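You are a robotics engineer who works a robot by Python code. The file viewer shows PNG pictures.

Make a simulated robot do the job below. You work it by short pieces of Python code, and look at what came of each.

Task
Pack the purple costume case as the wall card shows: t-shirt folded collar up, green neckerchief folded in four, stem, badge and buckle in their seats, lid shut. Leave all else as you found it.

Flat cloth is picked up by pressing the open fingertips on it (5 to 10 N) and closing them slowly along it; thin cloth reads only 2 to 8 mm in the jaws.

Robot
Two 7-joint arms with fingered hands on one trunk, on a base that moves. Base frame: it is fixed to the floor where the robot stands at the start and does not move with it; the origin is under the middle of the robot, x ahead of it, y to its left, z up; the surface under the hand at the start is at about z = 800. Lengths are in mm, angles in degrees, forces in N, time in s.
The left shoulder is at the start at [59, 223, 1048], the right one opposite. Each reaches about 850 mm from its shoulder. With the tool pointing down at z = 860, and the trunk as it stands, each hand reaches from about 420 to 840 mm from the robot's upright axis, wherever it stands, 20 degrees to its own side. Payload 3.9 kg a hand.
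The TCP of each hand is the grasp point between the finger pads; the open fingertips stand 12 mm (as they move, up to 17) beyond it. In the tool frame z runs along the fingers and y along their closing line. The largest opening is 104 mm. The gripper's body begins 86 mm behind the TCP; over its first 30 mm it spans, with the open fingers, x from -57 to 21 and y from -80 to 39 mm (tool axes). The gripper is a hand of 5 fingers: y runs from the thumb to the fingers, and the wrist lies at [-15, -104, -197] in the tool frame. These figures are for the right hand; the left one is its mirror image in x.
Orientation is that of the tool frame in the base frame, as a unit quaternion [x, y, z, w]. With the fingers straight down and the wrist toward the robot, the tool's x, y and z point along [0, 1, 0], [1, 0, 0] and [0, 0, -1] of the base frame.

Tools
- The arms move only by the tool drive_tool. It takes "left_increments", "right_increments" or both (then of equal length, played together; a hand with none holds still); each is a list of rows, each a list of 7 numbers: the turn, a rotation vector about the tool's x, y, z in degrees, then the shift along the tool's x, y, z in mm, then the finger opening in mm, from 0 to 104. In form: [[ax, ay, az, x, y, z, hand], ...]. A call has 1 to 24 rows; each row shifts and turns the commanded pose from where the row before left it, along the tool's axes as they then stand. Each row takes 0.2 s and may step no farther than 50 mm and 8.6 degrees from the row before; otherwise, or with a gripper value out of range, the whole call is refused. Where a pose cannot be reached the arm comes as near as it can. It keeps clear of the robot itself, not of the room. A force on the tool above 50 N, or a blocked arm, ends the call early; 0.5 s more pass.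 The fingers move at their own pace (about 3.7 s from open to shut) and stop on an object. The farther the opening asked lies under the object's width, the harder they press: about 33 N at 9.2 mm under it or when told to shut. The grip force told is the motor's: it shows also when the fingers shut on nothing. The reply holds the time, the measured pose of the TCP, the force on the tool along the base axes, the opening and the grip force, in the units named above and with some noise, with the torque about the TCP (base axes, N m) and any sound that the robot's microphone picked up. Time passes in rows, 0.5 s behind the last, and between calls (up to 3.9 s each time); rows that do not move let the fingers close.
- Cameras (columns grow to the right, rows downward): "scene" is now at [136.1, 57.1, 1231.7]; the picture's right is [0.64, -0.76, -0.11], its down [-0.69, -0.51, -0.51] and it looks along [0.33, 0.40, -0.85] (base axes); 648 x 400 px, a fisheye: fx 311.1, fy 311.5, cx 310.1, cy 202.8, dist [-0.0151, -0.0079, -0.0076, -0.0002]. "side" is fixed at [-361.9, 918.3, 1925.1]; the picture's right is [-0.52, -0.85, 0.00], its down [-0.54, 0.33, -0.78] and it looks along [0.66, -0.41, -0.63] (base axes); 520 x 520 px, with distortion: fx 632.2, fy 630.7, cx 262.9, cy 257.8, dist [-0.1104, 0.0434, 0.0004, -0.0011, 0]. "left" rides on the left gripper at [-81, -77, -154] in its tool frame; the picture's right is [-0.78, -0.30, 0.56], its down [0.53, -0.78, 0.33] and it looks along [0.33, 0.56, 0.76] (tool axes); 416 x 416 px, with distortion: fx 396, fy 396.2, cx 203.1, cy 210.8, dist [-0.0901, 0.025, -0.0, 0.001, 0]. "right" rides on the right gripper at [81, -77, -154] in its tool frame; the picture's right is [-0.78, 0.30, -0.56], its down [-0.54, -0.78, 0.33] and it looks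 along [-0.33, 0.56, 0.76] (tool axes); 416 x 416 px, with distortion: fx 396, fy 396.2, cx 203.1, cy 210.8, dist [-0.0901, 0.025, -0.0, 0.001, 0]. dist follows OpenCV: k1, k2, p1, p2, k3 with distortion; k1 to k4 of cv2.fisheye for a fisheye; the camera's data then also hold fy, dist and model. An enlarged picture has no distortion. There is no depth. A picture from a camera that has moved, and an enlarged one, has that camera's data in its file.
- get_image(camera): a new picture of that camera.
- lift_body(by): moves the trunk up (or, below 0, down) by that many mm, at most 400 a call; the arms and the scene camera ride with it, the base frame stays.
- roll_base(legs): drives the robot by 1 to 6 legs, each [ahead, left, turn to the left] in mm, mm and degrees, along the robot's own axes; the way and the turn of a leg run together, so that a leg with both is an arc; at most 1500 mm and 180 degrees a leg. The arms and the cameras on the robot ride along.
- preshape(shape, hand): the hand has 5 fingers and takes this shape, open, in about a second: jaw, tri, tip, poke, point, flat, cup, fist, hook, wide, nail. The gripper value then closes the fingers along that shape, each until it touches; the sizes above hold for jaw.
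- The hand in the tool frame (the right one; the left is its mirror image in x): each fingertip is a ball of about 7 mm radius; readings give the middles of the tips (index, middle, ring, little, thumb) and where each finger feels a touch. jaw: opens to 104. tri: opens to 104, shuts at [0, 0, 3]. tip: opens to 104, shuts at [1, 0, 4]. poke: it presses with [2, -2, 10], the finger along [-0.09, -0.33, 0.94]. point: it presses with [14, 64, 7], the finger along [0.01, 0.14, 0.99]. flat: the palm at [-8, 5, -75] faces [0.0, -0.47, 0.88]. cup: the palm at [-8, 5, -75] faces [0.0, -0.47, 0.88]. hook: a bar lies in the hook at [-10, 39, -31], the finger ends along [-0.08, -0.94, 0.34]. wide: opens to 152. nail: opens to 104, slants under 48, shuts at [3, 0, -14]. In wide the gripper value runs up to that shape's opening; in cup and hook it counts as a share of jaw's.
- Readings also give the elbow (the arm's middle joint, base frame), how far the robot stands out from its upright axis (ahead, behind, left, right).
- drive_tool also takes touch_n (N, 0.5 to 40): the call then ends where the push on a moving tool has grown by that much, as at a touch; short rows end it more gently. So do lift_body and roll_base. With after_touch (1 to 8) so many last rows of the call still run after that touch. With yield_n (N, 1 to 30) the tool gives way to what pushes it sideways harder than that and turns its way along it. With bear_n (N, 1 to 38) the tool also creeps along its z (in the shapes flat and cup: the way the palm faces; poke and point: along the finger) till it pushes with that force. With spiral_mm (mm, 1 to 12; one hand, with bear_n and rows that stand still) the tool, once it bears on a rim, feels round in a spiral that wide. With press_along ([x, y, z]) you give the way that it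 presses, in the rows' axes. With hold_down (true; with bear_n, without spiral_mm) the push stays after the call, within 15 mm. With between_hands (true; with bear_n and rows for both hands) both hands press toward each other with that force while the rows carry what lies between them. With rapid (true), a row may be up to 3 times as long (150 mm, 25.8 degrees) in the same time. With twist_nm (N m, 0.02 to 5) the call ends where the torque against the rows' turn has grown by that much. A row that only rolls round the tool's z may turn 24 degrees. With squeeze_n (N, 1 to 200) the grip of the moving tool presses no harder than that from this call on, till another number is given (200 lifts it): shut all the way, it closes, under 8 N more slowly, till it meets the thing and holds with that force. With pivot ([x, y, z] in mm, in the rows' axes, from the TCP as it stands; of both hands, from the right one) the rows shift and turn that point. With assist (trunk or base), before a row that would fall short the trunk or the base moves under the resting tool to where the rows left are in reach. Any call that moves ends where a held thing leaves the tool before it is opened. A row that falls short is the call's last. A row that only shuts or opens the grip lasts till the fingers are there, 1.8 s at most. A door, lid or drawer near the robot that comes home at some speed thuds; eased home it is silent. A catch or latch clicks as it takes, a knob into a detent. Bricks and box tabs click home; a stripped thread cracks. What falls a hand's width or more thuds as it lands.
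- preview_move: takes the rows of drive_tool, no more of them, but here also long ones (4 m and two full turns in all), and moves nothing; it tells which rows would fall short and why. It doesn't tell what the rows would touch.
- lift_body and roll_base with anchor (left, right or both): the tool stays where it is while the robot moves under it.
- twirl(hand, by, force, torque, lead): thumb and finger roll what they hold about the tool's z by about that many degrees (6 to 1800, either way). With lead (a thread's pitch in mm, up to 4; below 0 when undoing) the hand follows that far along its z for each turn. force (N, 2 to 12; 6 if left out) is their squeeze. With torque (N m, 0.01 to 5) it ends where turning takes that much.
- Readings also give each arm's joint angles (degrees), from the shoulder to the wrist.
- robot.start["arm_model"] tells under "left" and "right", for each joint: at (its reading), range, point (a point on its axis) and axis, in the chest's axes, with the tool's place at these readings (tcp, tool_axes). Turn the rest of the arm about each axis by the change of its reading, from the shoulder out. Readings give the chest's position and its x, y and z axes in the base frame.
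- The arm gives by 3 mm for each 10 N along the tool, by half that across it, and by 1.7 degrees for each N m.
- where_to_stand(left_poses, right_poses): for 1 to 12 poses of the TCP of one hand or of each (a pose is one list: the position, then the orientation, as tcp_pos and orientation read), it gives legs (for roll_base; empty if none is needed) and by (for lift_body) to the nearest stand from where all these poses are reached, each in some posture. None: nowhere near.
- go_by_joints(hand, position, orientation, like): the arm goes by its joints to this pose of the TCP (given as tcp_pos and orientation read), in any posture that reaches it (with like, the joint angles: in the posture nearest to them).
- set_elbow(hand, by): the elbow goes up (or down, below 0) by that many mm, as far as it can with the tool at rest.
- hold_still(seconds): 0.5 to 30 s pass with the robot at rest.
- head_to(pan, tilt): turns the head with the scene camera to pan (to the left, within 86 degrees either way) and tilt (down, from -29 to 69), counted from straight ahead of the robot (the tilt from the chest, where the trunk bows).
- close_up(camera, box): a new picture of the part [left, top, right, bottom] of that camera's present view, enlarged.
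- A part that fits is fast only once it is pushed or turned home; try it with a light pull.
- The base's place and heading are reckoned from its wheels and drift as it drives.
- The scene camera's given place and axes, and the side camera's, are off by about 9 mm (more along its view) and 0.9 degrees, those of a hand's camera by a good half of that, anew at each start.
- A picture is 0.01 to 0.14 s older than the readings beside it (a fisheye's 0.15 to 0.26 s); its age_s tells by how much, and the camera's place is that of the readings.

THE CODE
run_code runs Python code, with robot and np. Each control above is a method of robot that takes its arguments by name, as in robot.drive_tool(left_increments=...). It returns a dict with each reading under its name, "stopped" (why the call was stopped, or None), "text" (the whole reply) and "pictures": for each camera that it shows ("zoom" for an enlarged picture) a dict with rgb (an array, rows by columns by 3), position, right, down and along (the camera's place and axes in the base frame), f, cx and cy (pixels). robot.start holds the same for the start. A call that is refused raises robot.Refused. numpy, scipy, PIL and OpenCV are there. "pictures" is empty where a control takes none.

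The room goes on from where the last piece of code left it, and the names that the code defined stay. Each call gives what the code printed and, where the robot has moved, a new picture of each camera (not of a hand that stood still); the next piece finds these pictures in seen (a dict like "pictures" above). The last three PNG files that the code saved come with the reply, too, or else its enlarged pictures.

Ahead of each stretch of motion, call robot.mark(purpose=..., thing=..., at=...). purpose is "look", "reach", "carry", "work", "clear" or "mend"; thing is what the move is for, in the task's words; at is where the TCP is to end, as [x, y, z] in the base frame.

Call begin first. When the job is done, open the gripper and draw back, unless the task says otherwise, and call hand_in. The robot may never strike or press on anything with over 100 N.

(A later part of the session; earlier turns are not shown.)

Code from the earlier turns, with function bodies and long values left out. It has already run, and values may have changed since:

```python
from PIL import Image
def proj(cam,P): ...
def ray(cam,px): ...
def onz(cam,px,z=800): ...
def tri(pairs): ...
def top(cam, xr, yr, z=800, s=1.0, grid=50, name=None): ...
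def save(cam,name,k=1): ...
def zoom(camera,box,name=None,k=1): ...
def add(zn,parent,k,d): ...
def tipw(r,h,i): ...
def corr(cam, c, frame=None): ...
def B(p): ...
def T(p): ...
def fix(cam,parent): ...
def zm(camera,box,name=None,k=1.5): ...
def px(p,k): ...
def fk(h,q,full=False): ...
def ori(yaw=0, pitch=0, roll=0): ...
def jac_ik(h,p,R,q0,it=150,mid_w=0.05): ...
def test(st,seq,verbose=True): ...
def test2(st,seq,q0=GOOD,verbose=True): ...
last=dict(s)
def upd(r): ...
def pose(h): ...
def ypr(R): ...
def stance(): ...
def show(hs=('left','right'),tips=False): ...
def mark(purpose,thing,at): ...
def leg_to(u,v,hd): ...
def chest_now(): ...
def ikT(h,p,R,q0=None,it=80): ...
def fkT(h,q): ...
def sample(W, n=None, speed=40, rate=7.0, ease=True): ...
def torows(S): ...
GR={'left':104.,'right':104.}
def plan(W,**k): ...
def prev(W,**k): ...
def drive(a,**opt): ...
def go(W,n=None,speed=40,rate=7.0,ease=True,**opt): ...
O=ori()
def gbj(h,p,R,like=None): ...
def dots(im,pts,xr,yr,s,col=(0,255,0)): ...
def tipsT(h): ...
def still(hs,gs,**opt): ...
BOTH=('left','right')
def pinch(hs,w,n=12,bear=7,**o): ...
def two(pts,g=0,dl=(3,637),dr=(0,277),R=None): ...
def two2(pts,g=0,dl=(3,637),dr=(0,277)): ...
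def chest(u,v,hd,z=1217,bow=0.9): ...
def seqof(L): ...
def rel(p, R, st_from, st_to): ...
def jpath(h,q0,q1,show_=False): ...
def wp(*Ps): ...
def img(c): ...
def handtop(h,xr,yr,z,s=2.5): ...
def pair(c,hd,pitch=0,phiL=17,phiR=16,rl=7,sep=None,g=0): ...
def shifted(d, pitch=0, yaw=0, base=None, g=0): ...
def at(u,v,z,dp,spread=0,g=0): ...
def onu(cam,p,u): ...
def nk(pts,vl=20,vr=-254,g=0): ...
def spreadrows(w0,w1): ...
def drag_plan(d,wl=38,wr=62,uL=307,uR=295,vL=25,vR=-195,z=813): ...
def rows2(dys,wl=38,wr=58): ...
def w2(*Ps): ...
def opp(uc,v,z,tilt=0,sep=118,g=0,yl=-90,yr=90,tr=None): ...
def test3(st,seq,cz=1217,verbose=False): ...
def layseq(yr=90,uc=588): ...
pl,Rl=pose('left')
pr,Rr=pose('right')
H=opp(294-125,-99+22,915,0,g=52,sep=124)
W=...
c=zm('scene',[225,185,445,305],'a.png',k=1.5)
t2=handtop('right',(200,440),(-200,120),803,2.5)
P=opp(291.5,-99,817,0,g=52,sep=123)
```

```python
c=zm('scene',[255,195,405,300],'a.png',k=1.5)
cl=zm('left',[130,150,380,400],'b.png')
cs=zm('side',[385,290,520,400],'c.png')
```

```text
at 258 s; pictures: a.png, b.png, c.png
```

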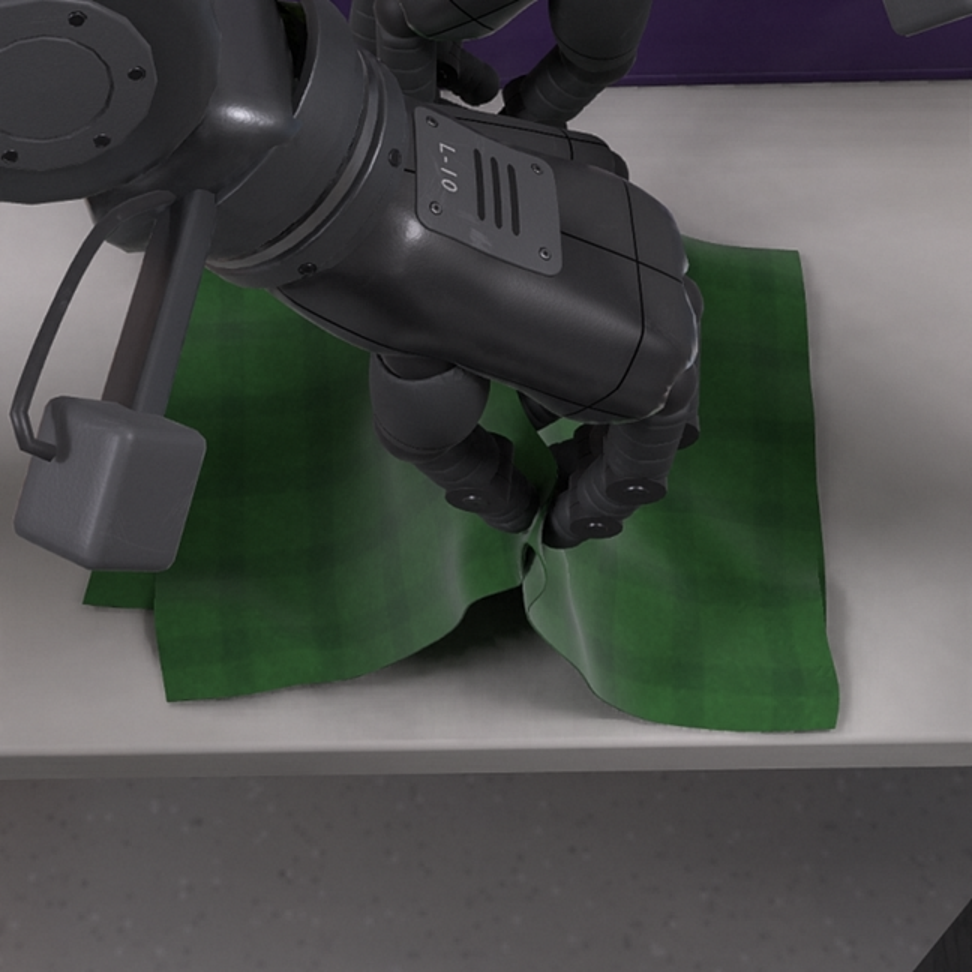

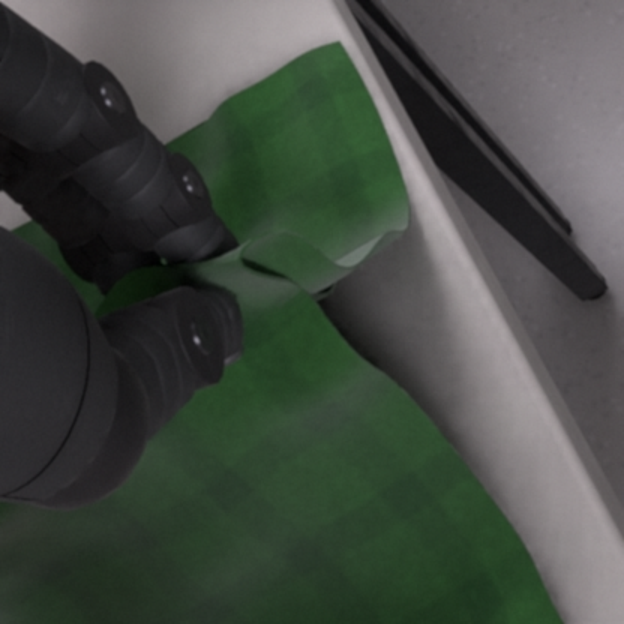

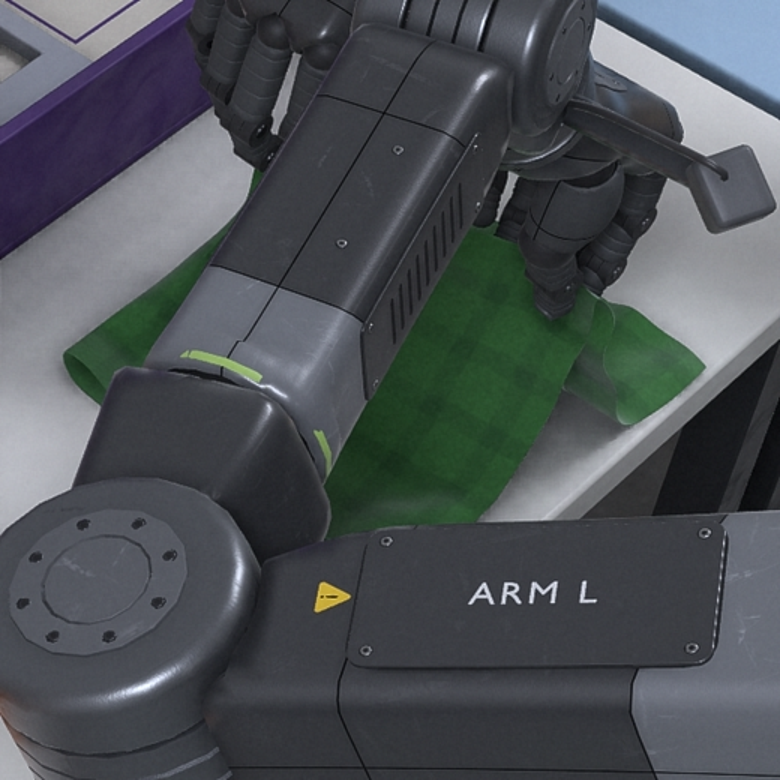

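```python
mark('mend','green neckerchief',[291,-99,826])
go(wp(opp(291.5,-99,826,0,g=0,sep=123)),speed=16)
still(BOTH,[45,45,45])
mark('mend','green neckerchief',[291,-99,905])
up=opp(291.5,-99,885,0,g=52,sep=123)
W={'left':[up['left'],(np.array([270,-35,905.]),ori(-50),60),(np.array([300,15,905.]),ori(-12),65)],
   'right':[up['right'],(np.array([335,-165,905.]),ori(50),60),(np.array([300,-213,905.]),ori(12),65)]}
print(prev(W)['text'][:60])
go(W)
show(BOTH)
c=zm('scene',[225,185,445,305],'a.png',k=1.5)
t=top(c,(170,420),(-320,120),z=803,s=2.4,grid=50,name='b.png')
```

```text
15 rows: every row is in reach
left fingertips at the last pose, as now bent (base frame): [[322.0, 60.0, 902.0], [323.0, 77.0, 902.0], [323.0, 94.0, 906.0], [326.0, 108.0, 918.0], [261.0, 68.0, 903.0]]
right fingertips at the last pose, as now bent (base frame): [[358.0, -140.0, 901.0], [365.0, -156.0, 902.0], [371.0, -171.0, 905.0], [378.0, -184.0, 917.0], [305.0, -168.0, 902.0]]
every row is in reach
left fingertips at the last pose, as n
t 264.8 stopped: None stance [-119.1  -63.7   -0.1]
  left [299.6  14.8 905.8] ypr [-11.8   0.2   0. ] w 65.0 gf 0.1 F [ 0.4 -0.5  0.1] q [ 57.  35. -65. 125.  33. -92.  62.] elb [ 131.  333. 1016.]
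  right [ 300.5 -212.7  905.6] ypr [12.2  0.1  0.3] w 62.1 gf 0.1 F [-0.1 -0.1  0.2] q [ 43.  44. -47. 129.  36. -89.  49.] elb [  73. -502.  994.]
at 265 s; pictures: scene, right, left, side, a.png, b.png
```

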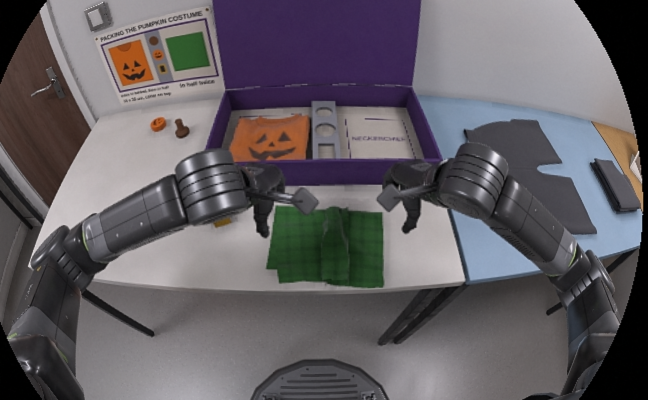

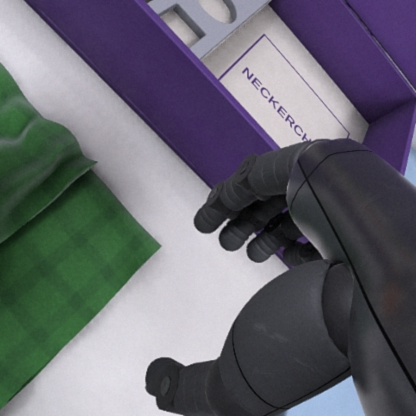

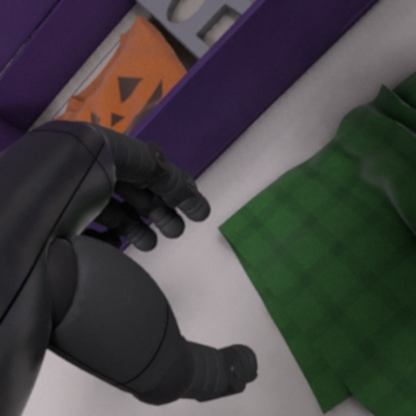

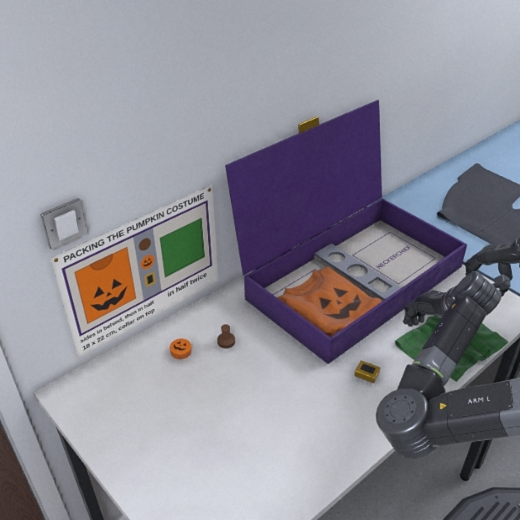

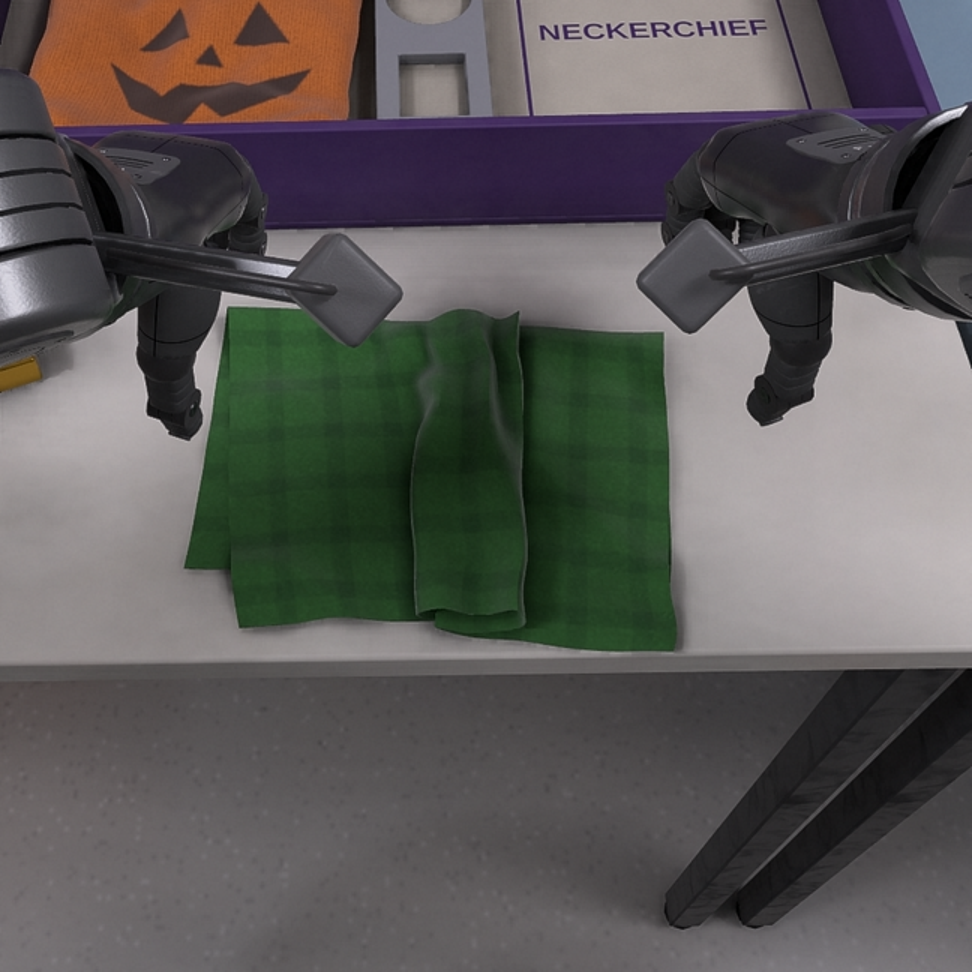

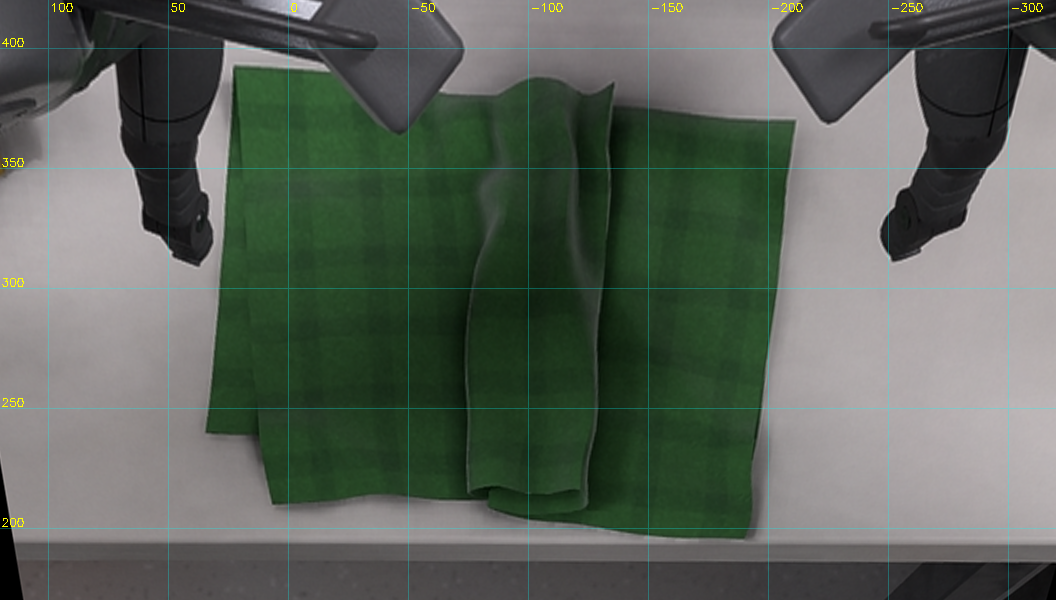

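```python
A={'left':(np.array([305,-12,817.]),ori(-23),60),'right':(np.array([290,-172,817.]),ori(23),60)}
Aup={h:(A[h][0]+[0,0,35],A[h][1],60) for h in BOTH}
Bf={'left':(np.array([300,27.5,817.]),ori(-18.5),60),'right':(np.array([300,-236,817.]),ori(29.6),60)}
print(prev(wp(Aup,A,Bf))['text'][:100])
```

```text
6 rows: every row is in reach
left fingertips at the last pose, as now bent (base frame): [[328.0, 68.0, 813.0], [331.0, 85.0, 813.0], [333.0, 102.0, 817.0], [337.0, 115.0, 829.0], [251.0, 86.0, 814.0]]
right fingertips at the last pose, as now bent (base frame): [[363.0, -151.0, 813.0], [373.0, -164.0, 814.0], [385.0, -177.0, 817.0], [395.0, -186.0, 829.0], [305.0, -206.0, 814.0]]
every row is in reach
left fingertips at the last pose, as now bent (base frame): [[328.0, 68.0, 813
at 265 s; pictures: scene, side
```

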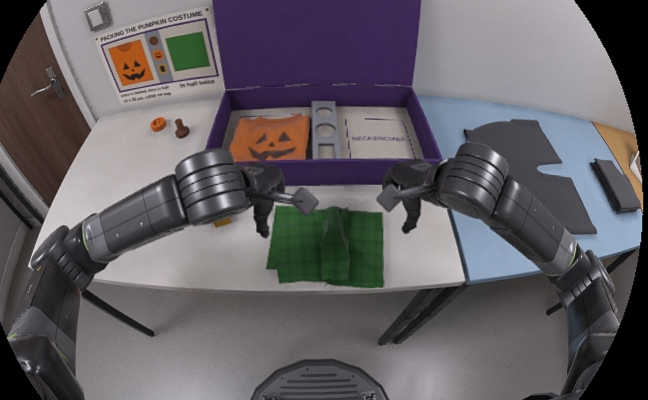

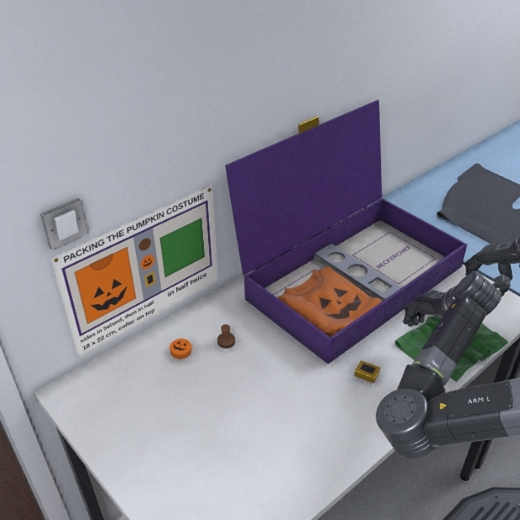

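```python
mark('mend','green neckerchief',Bf['left'][0])
go(wp(Aup,A),speed=25)
show(BOTH)
a=plan(wp(Bf),n=9)
print(type(a), (a.keys() if isinstance(a,dict) else len(a)))
if not isinstance(a,dict): a=a[0]
a={k:[[0,0,0,0,0,0,60]]*4+[list(r) for r in v] for k,v in a.items()}
drive(a,bear_n=4.5,hold_down=True)
show(BOTH)
c=zm('scene',[225,185,445,305],'a.png',k=1.5)
t=top(c,(170,420),(-320,120),z=803,s=2.4,grid=50,name='b.png')
```

```text
t 266.4 stopped: None stance [-119.1  -63.7   -0.1]
  left [304.2 -11.8 816.5] ypr [-22.8  -0.3   0.4] w 60.3 gf 0.2 F [ 0.3 -0.2 -0.1] q [ 50.  34. -71. 116.  27. -75.  52.] elb [111. 325. 985.]
  right [ 289.4 -172.6  816.2] ypr [22.8 -0.1 -0.3] w 60.1 gf 0.1 F [-0.1  0.1  0.1] q [ 36.  41. -56. 122.  27. -74.  42.] elb [  54. -488.  963.]
<class 'dict'> dict_keys(['left_increments', 'right_increments'])
t 269.6 stopped: None stance [-119.1  -63.7   -0.1]
  left [300.2  26.8 812.5] ypr [-18.8   0.6  -0.2] w 60.6 gf 0.0 F [ 0.6 -1.3  5.5] q [ 46.  40. -69. 119.  25. -73.  54.] elb [ 88. 355. 988.]
  right [ 299.7 -235.   813.3] ypr [29.8  0.2  0.4] w 60.4 gf 0.0 F [-0.3  1.3  5.5] q [ 35.  53. -53. 119.  40. -60.  29.] elb [  27. -537. 1002.]
at 270 s; pictures: scene, right, left, side, a.png, b.png
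```

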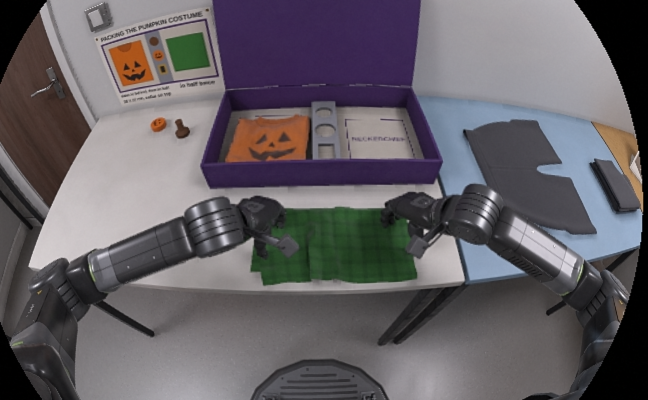

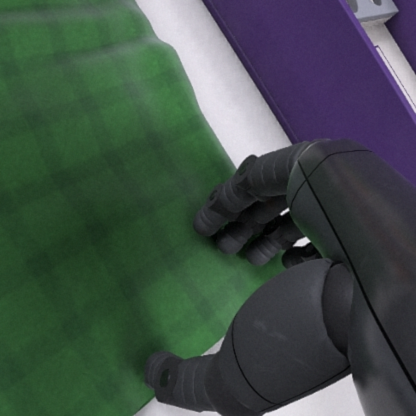

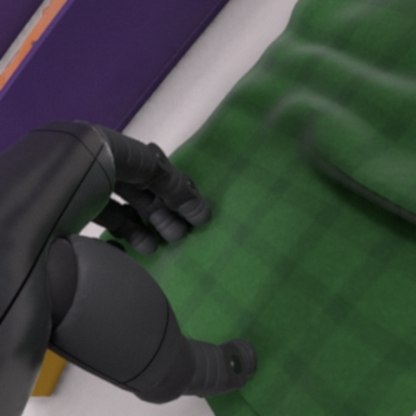

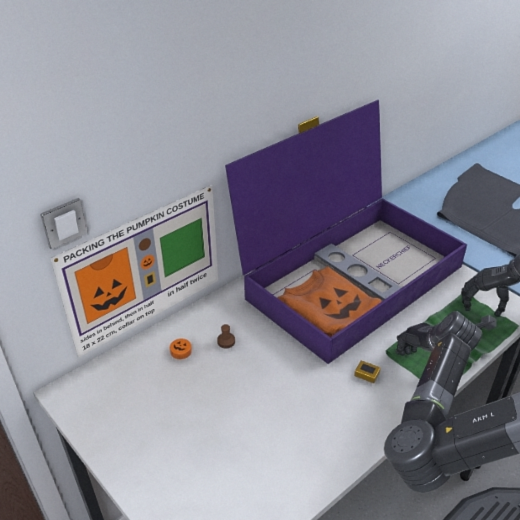

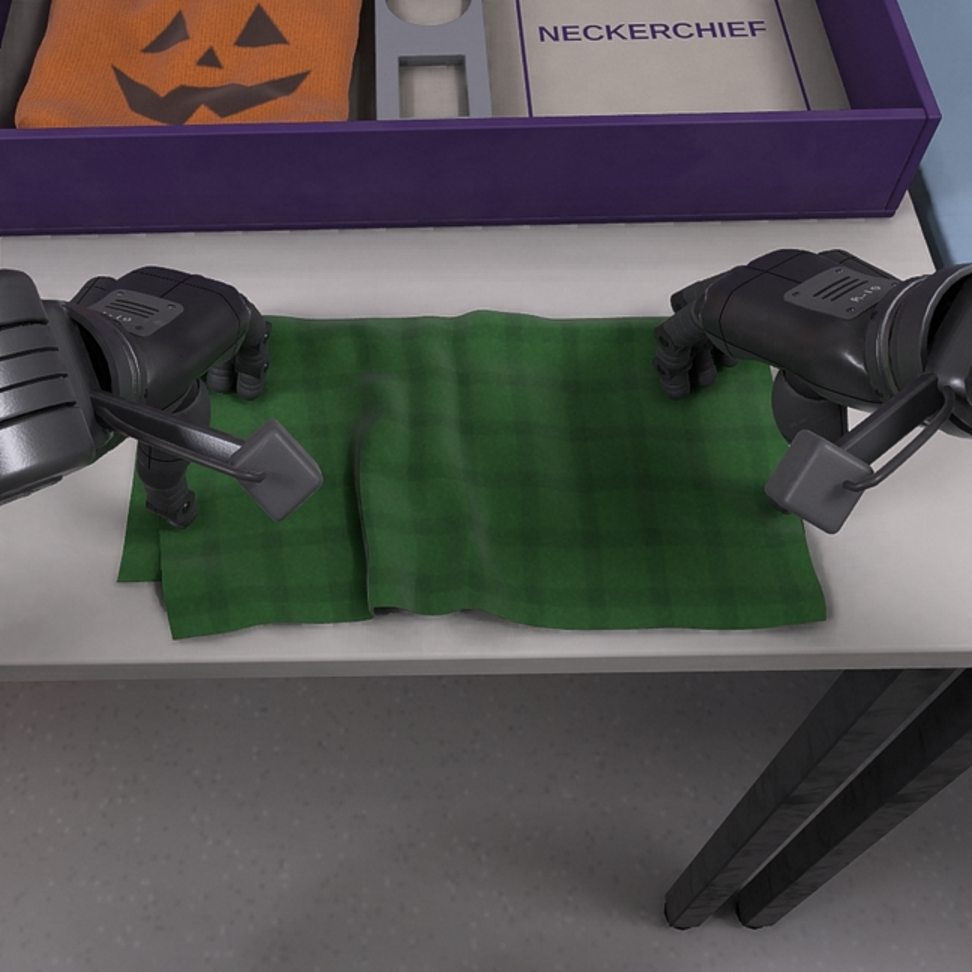

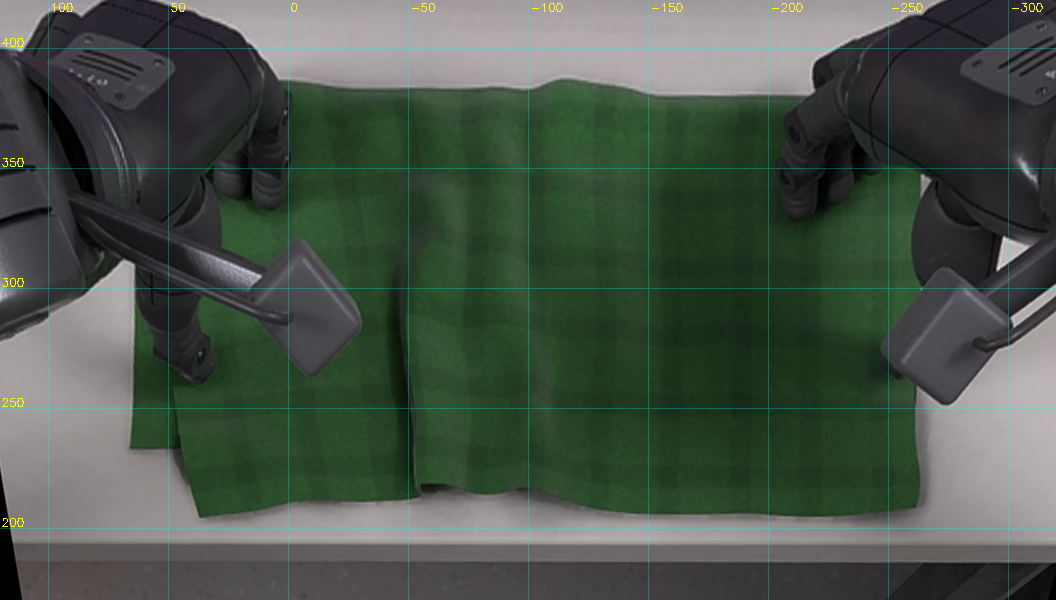

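```python
R=ori(-70,15); Rm=R.as_matrix()
def thumb_at(u,v,z,R,w=50): return np.array([u,v,z])-R.apply([0,-(w/2+7.3),3])
p0=thumb_at(216,23,813.5,R); p1=thumb_at(230,52,813.5,R)
pl,Rl=pose('left')
W={'left':[(pl+[0,0,22],Rl,55),(p0+[3,0,28],R,50),(p0,R,50)]}
print(prev({'left':W['left']+[(p1,R,50)]})['text'][:60])
mark('mend','green neckerchief',p1)
go(W,speed=25)
show(['left'],True); print(tipsT('left'))
```

```text
12 rows: every row is in reach
left fingertips at the last pose, as now bent (base frame): [[246.0, 31.0, 828.0], [261.0, 40.0, 829.0], [275.0, 49.0, 831.0], [285.0, 59.0, 842.0], [215.0, 97.0, 810.0]]
every row is in reach
left fingertips at the last pose, as n
t 272.9 stopped: None stance [-119.1  -63.7   -0.1]
  left [226.4  -3.8 822.4] ypr [-70.1  14.5  -0.2] w 51.1 gf 0.0 F [ 0.1  0.1 -0.1] q [ 52.  54. -81. 121.  62. -31.  -5.] elb [  62.  413. 1040.]
    [[-6.0, 32.3, 4.1], [11.3, 31.6, 4.0], [28.2, 33.1, 0.1], [43.2, 34.5, -12.3], [-0.4, -33.8, 2.7]]
[[231.7 -36.2 826.5]
 [247.8 -29.6 826.4]
 [263.8 -24.3 830.5]
 [277.4 -17.6 842.8]
 [215.1  26.2 811.3]]
at 273 s; pictures: scene, right, left, side
```

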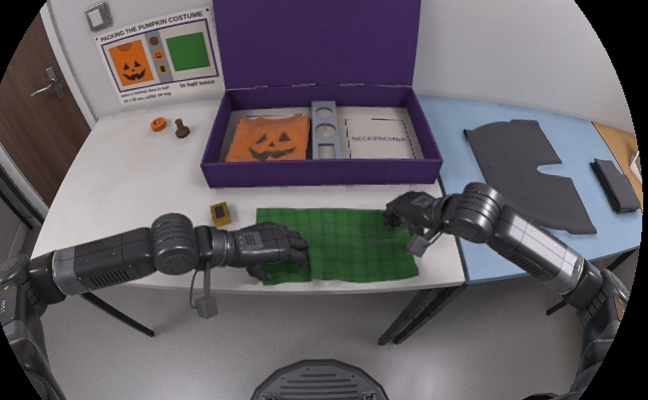

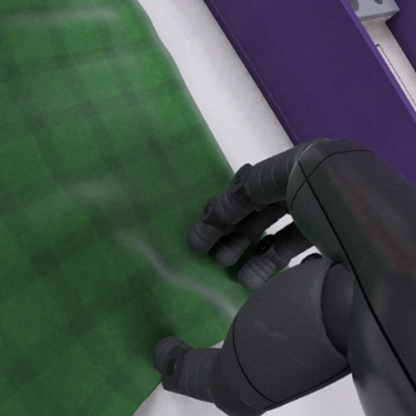

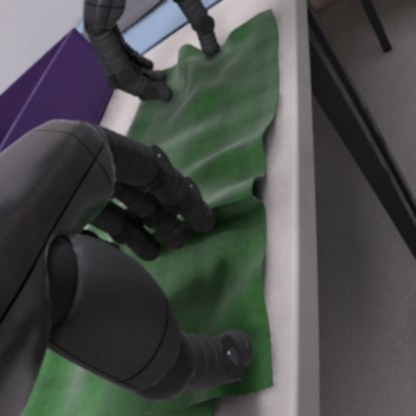

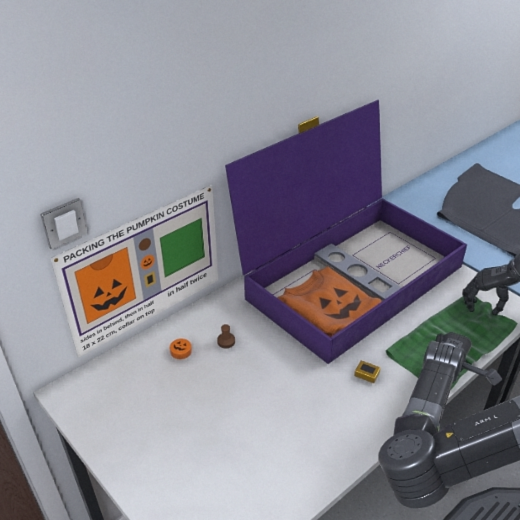

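```python
show(['right'],True); print(GR)
pl,Rl=pose('left')
a=plan({'left':[(pl+[14,29,0],Rl,50)]},n=6)
print(a.keys())
a={'left_increments':[[0,0,0,0,0,0,50]]*4+[list(r) for r in a['left_increments']]}
drive(a,bear_n=3.5)
show(BOTH,True)
c=zm('scene',[225,185,445,305],'a.png',k=1.5)
t=top(c,(170,420),(-320,120),z=803,s=2.4,grid=50,name='b.png')
```

```text
t 272.9 stopped: None stance [-119.1  -63.7   -0.1]
  right [ 300.1 -235.7  812.9] ypr [29.8  0.   0.3] w 44.2 gf 0.6 F [-0.5 -0.2  4.2] q [ 36.  53. -53. 119.  40. -60.  28.] elb [  27. -537. 1002.]
    [[6.1, 27.9, 3.6], [-10.3, 29.3, 4.1], [-27.7, 23.4, 0.0], [-43.2, 24.8, -12.3], [-0.3, -31.2, 3.8]]
{'left': 50.0, 'right': 60.0}
dict_keys(['left_increments'])
t 275.5 stopped: None stance [-119.1  -63.7   -0.1]
  left [241.5  21.5 820.1] ypr [-70.   14.5  -0.3] w 50.1 gf 0.2 F [-0.5 -2.1  7.3] q [ 55.  57. -83. 118.  73. -28. -16.] elb [  56.  423. 1055.]
    [[-6.0, 32.3, 4.1], [11.3, 31.6, 4.0], [28.2, 33.1, 0.1], [43.2, 34.5, -12.3], [0.1, -30.5, 3.1]]
  right [ 299.8 -235.9  812.9] ypr [29.8  0.   0.3] w 43.8 gf 0.6 F [-0.4 -0.1  4.4] q [ 36.  53. -53. 119.  40. -60.  28.] elb [  27. -537. 1002.]
    [[6.1, 27.9, 3.6], [-10.8, 28.5, 4.0], [-27.7, 23.4, 0.0], [-43.2, 24.8, -12.3], [0.8, -29.6, 3.4]]
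at 275 s; pictures: scene, left, side, a.png, b.png
```

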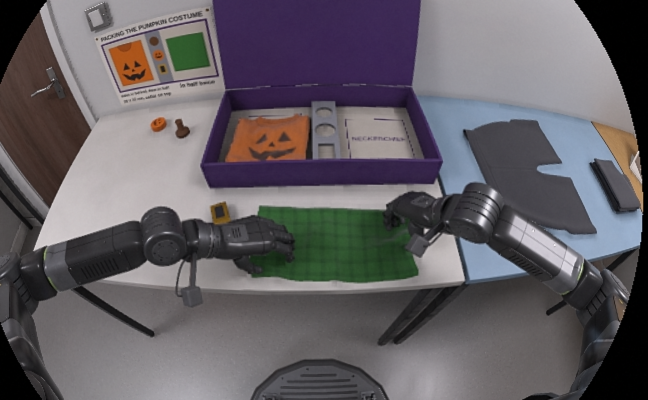

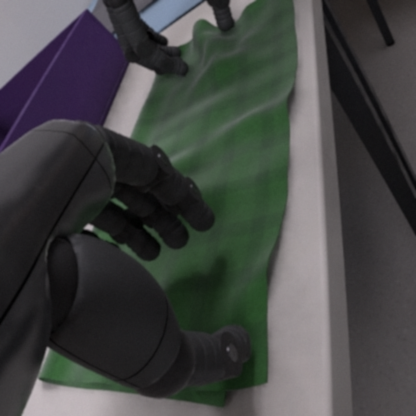

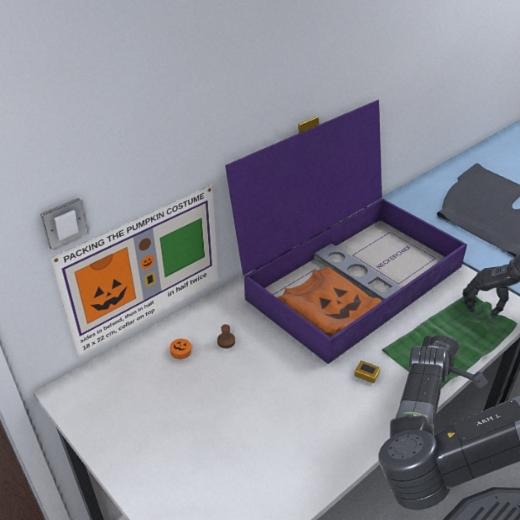

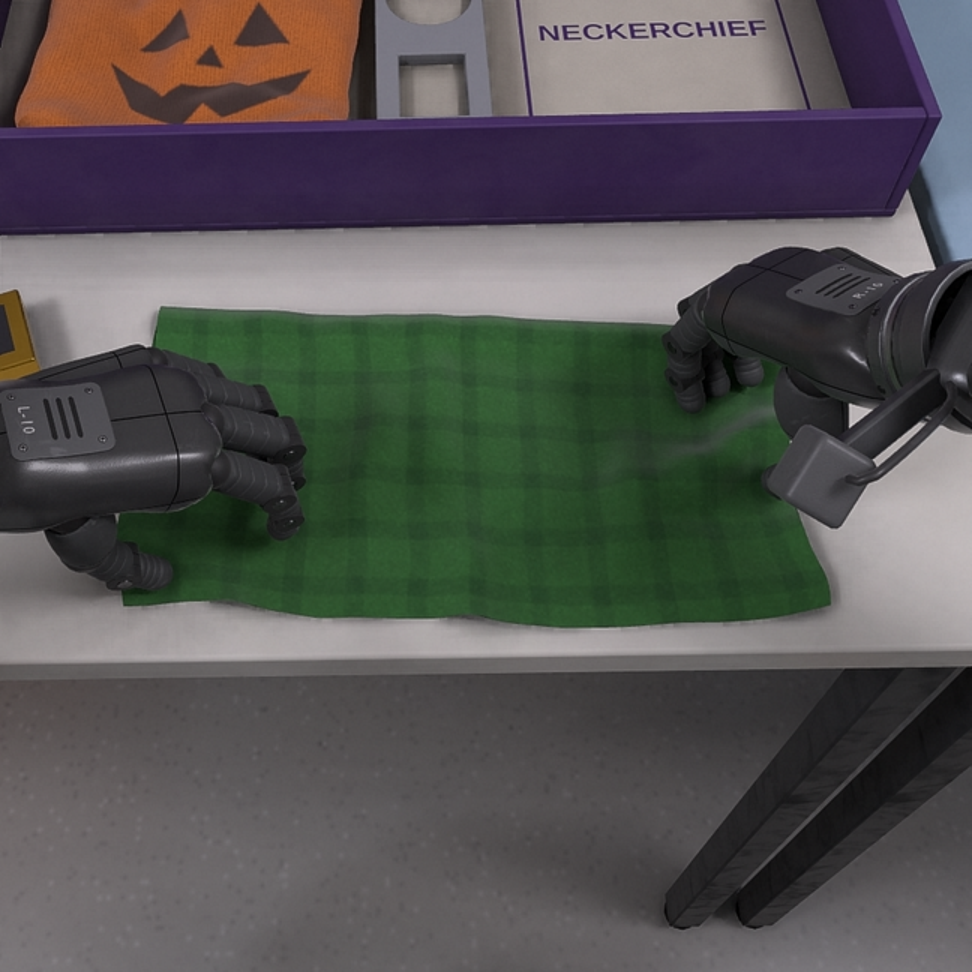

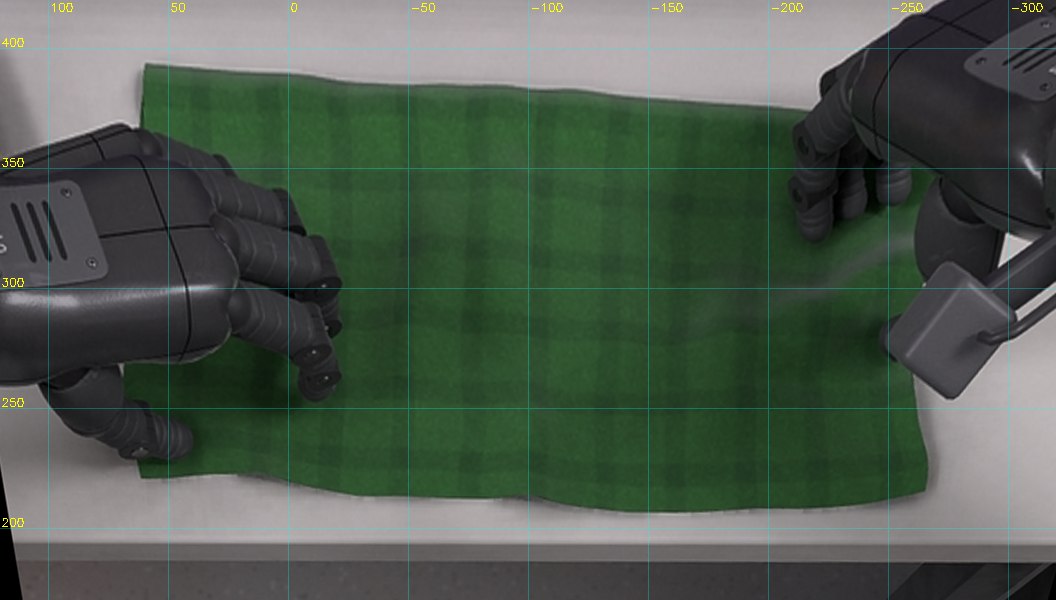

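```python
pl,Rl=pose('left'); pr,Rr=pose('right')
def opp2(un,uf,v,z,g,tl=0,tr=0,yl=-90,yr=90,dv=0):
    return {'left':(np.array([un,v+dv,z],float),ori(yl,tl),g),'right':(np.array([uf,v-dv,z],float),ori(yr,-tr),g)}
Hh=opp2(249,366,-100,850,62,dv=1); P=opp2(249,366,-100,818,62,dv=1)
W={'left':[(pl+[0,0,3],Rl,52),(pl+[0,-5,35],Rl,56),Hh['left'],P['left']],
   'right':[(pr+[0,0,2],Rr,66),(pr+[3,3,40],Rr,64),Hh['right'],P['right']]}
print(prev(W)['text'][:60])
mark('reach','green neckerchief',[307,-100,818])
go(W,speed=30)
show(BOTH,True)
c=zm('scene',[225,185,445,305],'a.png',k=1.5)
t=top(c,(170,420),(-320,120),z=803,s=2.4,grid=50,name='b.png')
```

```text
13 rows: every row is in reach
left fingertips at the last pose, as now bent (base frame): [[262.0, -86.0, 811.0], [279.0, -82.0, 811.0], [295.0, -80.0, 815.0], [311.0, -79.0, 827.0], [257.0, -22.0, 812.0]]
right fingertips at the last pose, as now bent (base frame): [[368.0, -9.0, 811.0], [385.0, -6.0, 811.0], [403.0, -8.0, 815.0], [417.0, -3.0, 827.0], [384.0, -65.0, 812.0]]
every row is in reach
left fingertips at the last pose, as n
t 278.8 stopped: None stance [-119.1  -63.7   -0.1]
  left [249.6 -97.  814.3] ypr [-90.    0.2  -0. ] w 61.9 gf 0.0 F [-0.1 -0.3 -0.2] q [ 66.  28. -87. 103.  77. -50. -19.] elb [ 169.  294. 1042.]
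    [[-5.1, 38.0, 4.5], [10.3, 38.2, 4.0], [28.0, 37.7, -0.2], [42.9, 41.2, -12.0], [0.3, -38.9, 2.4]]
  right [ 366.4 -101.   814.9] ypr [90.  -0.1  0.1] w 61.5 gf 0.0 F [-0.2 -0.1  0.5] q [ 56.  24. -61.  79.  83. -69. -49.] elb [ 154. -407. 1001.]
    [[6.3, 37.9, 4.2], [-11.0, 37.9, 4.1], [-28.2, 39.0, 1.5], [-42.5, 40.9, -11.9], [-0.3, -38.8, 3.4]]
at 279 s; pictures: scene, right, left, side, a.png, b.png
```

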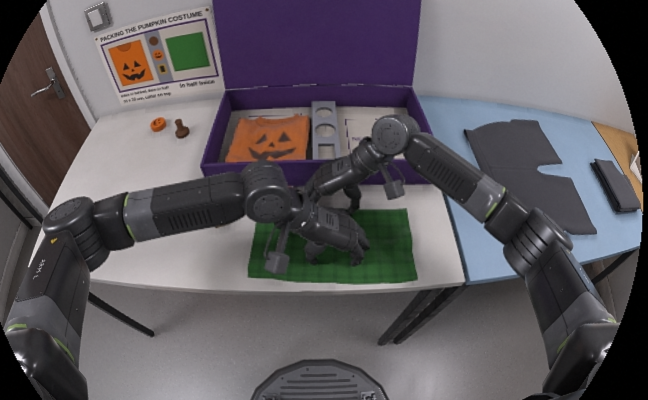

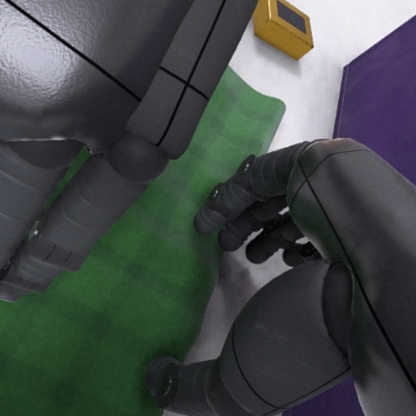

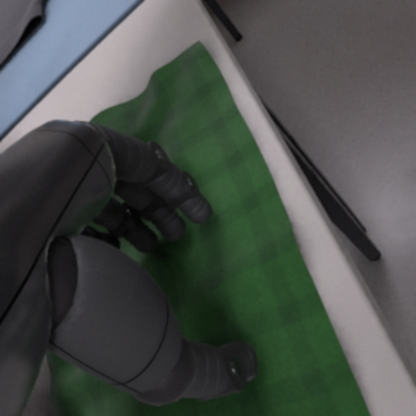

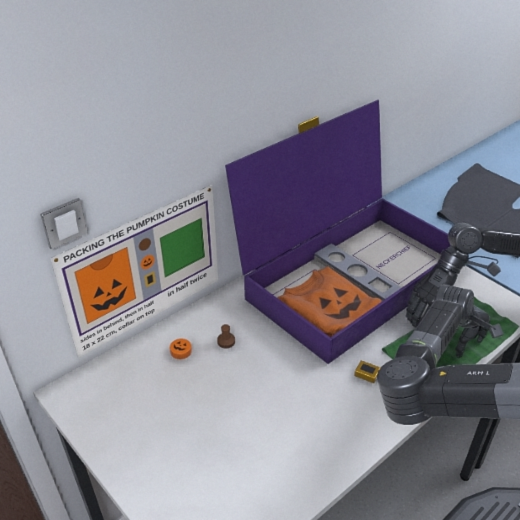

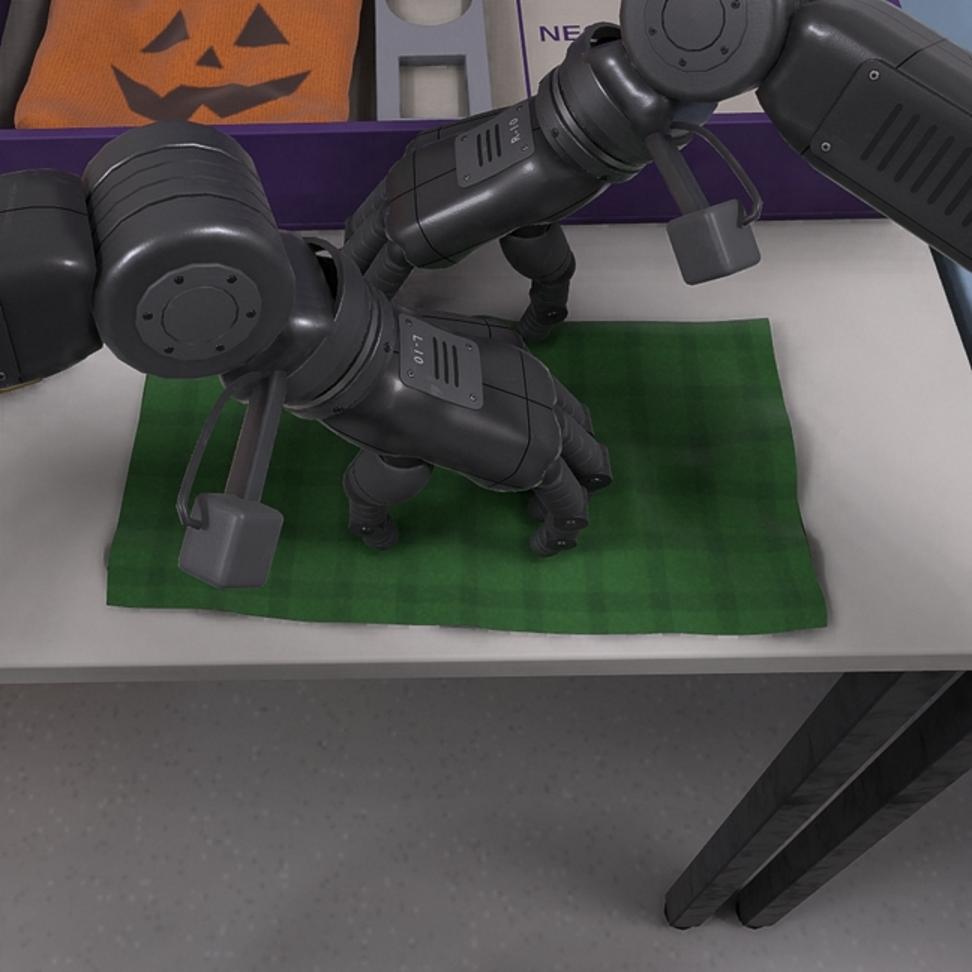

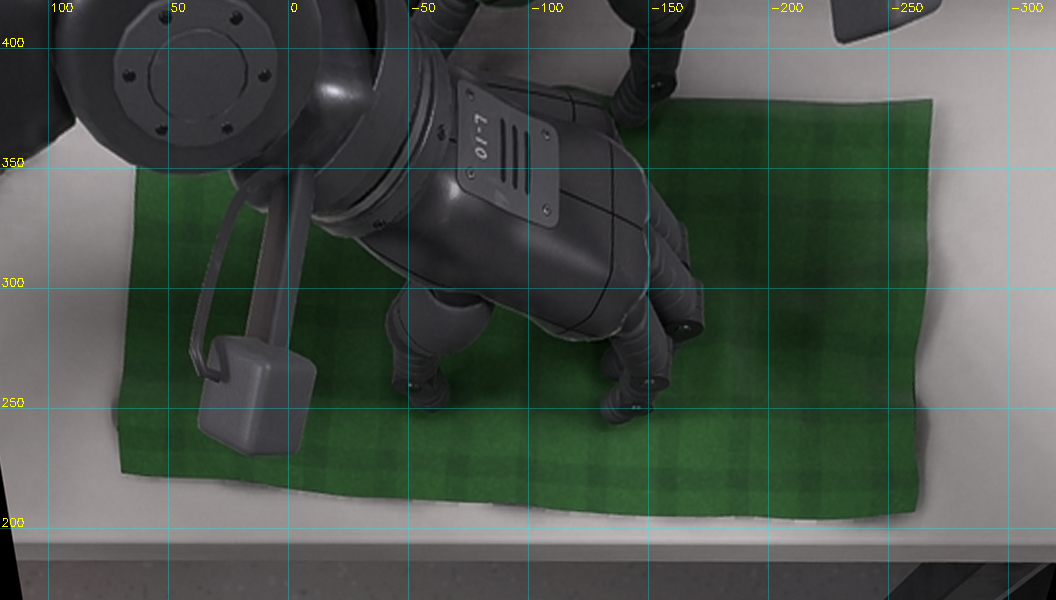

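```python
mark('work','green neckerchief',[305,-100,813])
gs=[62]*4+list(np.linspace(62,0,15)[1:])+[0,0]
a={'left_increments':[[0,0,0,0,0,0,float(g)] for g in gs],'right_increments':[[0,0,0,0,0,0,float(g)] for g in gs]}
a['left_increments'][0][3]=-1.5; a['right_increments'][0][3]=3.5
drive(a,bear_n=8); GR['left']=GR['right']=0
show(BOTH,True)
mark('carry','green neckerchief',[305,-100,860])
go(wp(opp2(248,363,-100,855,0,dv=2)),speed=14)
show(BOTH,True)
c=zm('scene',[235,185,425,305],'a.png',k=1.5)
cl=zm('left',[130,150,380,400],'b.png')
```

```text
t 286.2 stopped: None stance [-119.1  -63.7   -0.1]
  left [249.8 -99.3 811.6] ypr [-89.9   0.8   0.3] w 6.8 gf 33.1 F [ 0.9 -0.8 10.1] q [ 66.  28. -87. 102.  77. -50. -20.] elb [ 167.  293. 1039.]
    [[-7.5, 11.8, 3.4], [12.2, 9.0, 2.2], [27.9, 7.3, 1.1], [42.7, 8.7, -11.6], [-4.1, -2.5, -0.2]]
  right [ 362.9 -100.2  810.8] ypr [89.9  0.1  0.1] w 3.3 gf 33.4 F [-0.  -0.2  6.5] q [ 56.  25. -61.  79.  83. -68. -49.] elb [ 152. -407.  998.]
    [[8.8, 4.1, 1.6], [-11.8, 7.0, 2.5], [-27.6, 5.9, 0.1], [-43.2, 7.8, -13.5], [-2.7, 18.6, -9.7]]
t 288.0 stopped: None stance [-119.1  -63.7   -0.1]
  left [247.  -96.8 849.8] ypr [-90.   -0.7  -0.1] w 3.8 gf 33.4 F [ 1.2 -0.5 -0.4] q [ 69.  28. -85. 106.  78. -55. -16.] elb [ 175.  296. 1058.]
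    [[-4.5, 12.7, 4.3], [11.5, 7.4, 2.4], [28.4, 5.3, 0.4], [42.8, 6.2, -12.3], [-1.6, -1.8, 0.3]]
  right [ 363.  -102.6  851.1] ypr [89.9 -0.1  0.1] w 2.4 gf 32.8 F [-1.3 -0.2 -0.1] q [ 59.  26. -59.  83.  84. -72. -45.] elb [ 159. -414. 1013.]
    [[9.1, 7.2, 3.0], [-12.8, 6.4, 2.0], [-28.5, 5.5, 0.1], [-42.1, 6.1, -12.3], [-2.7, 18.6, -9.7]]
at 288 s; pictures: scene, right, left, side, a.png, b.png
```

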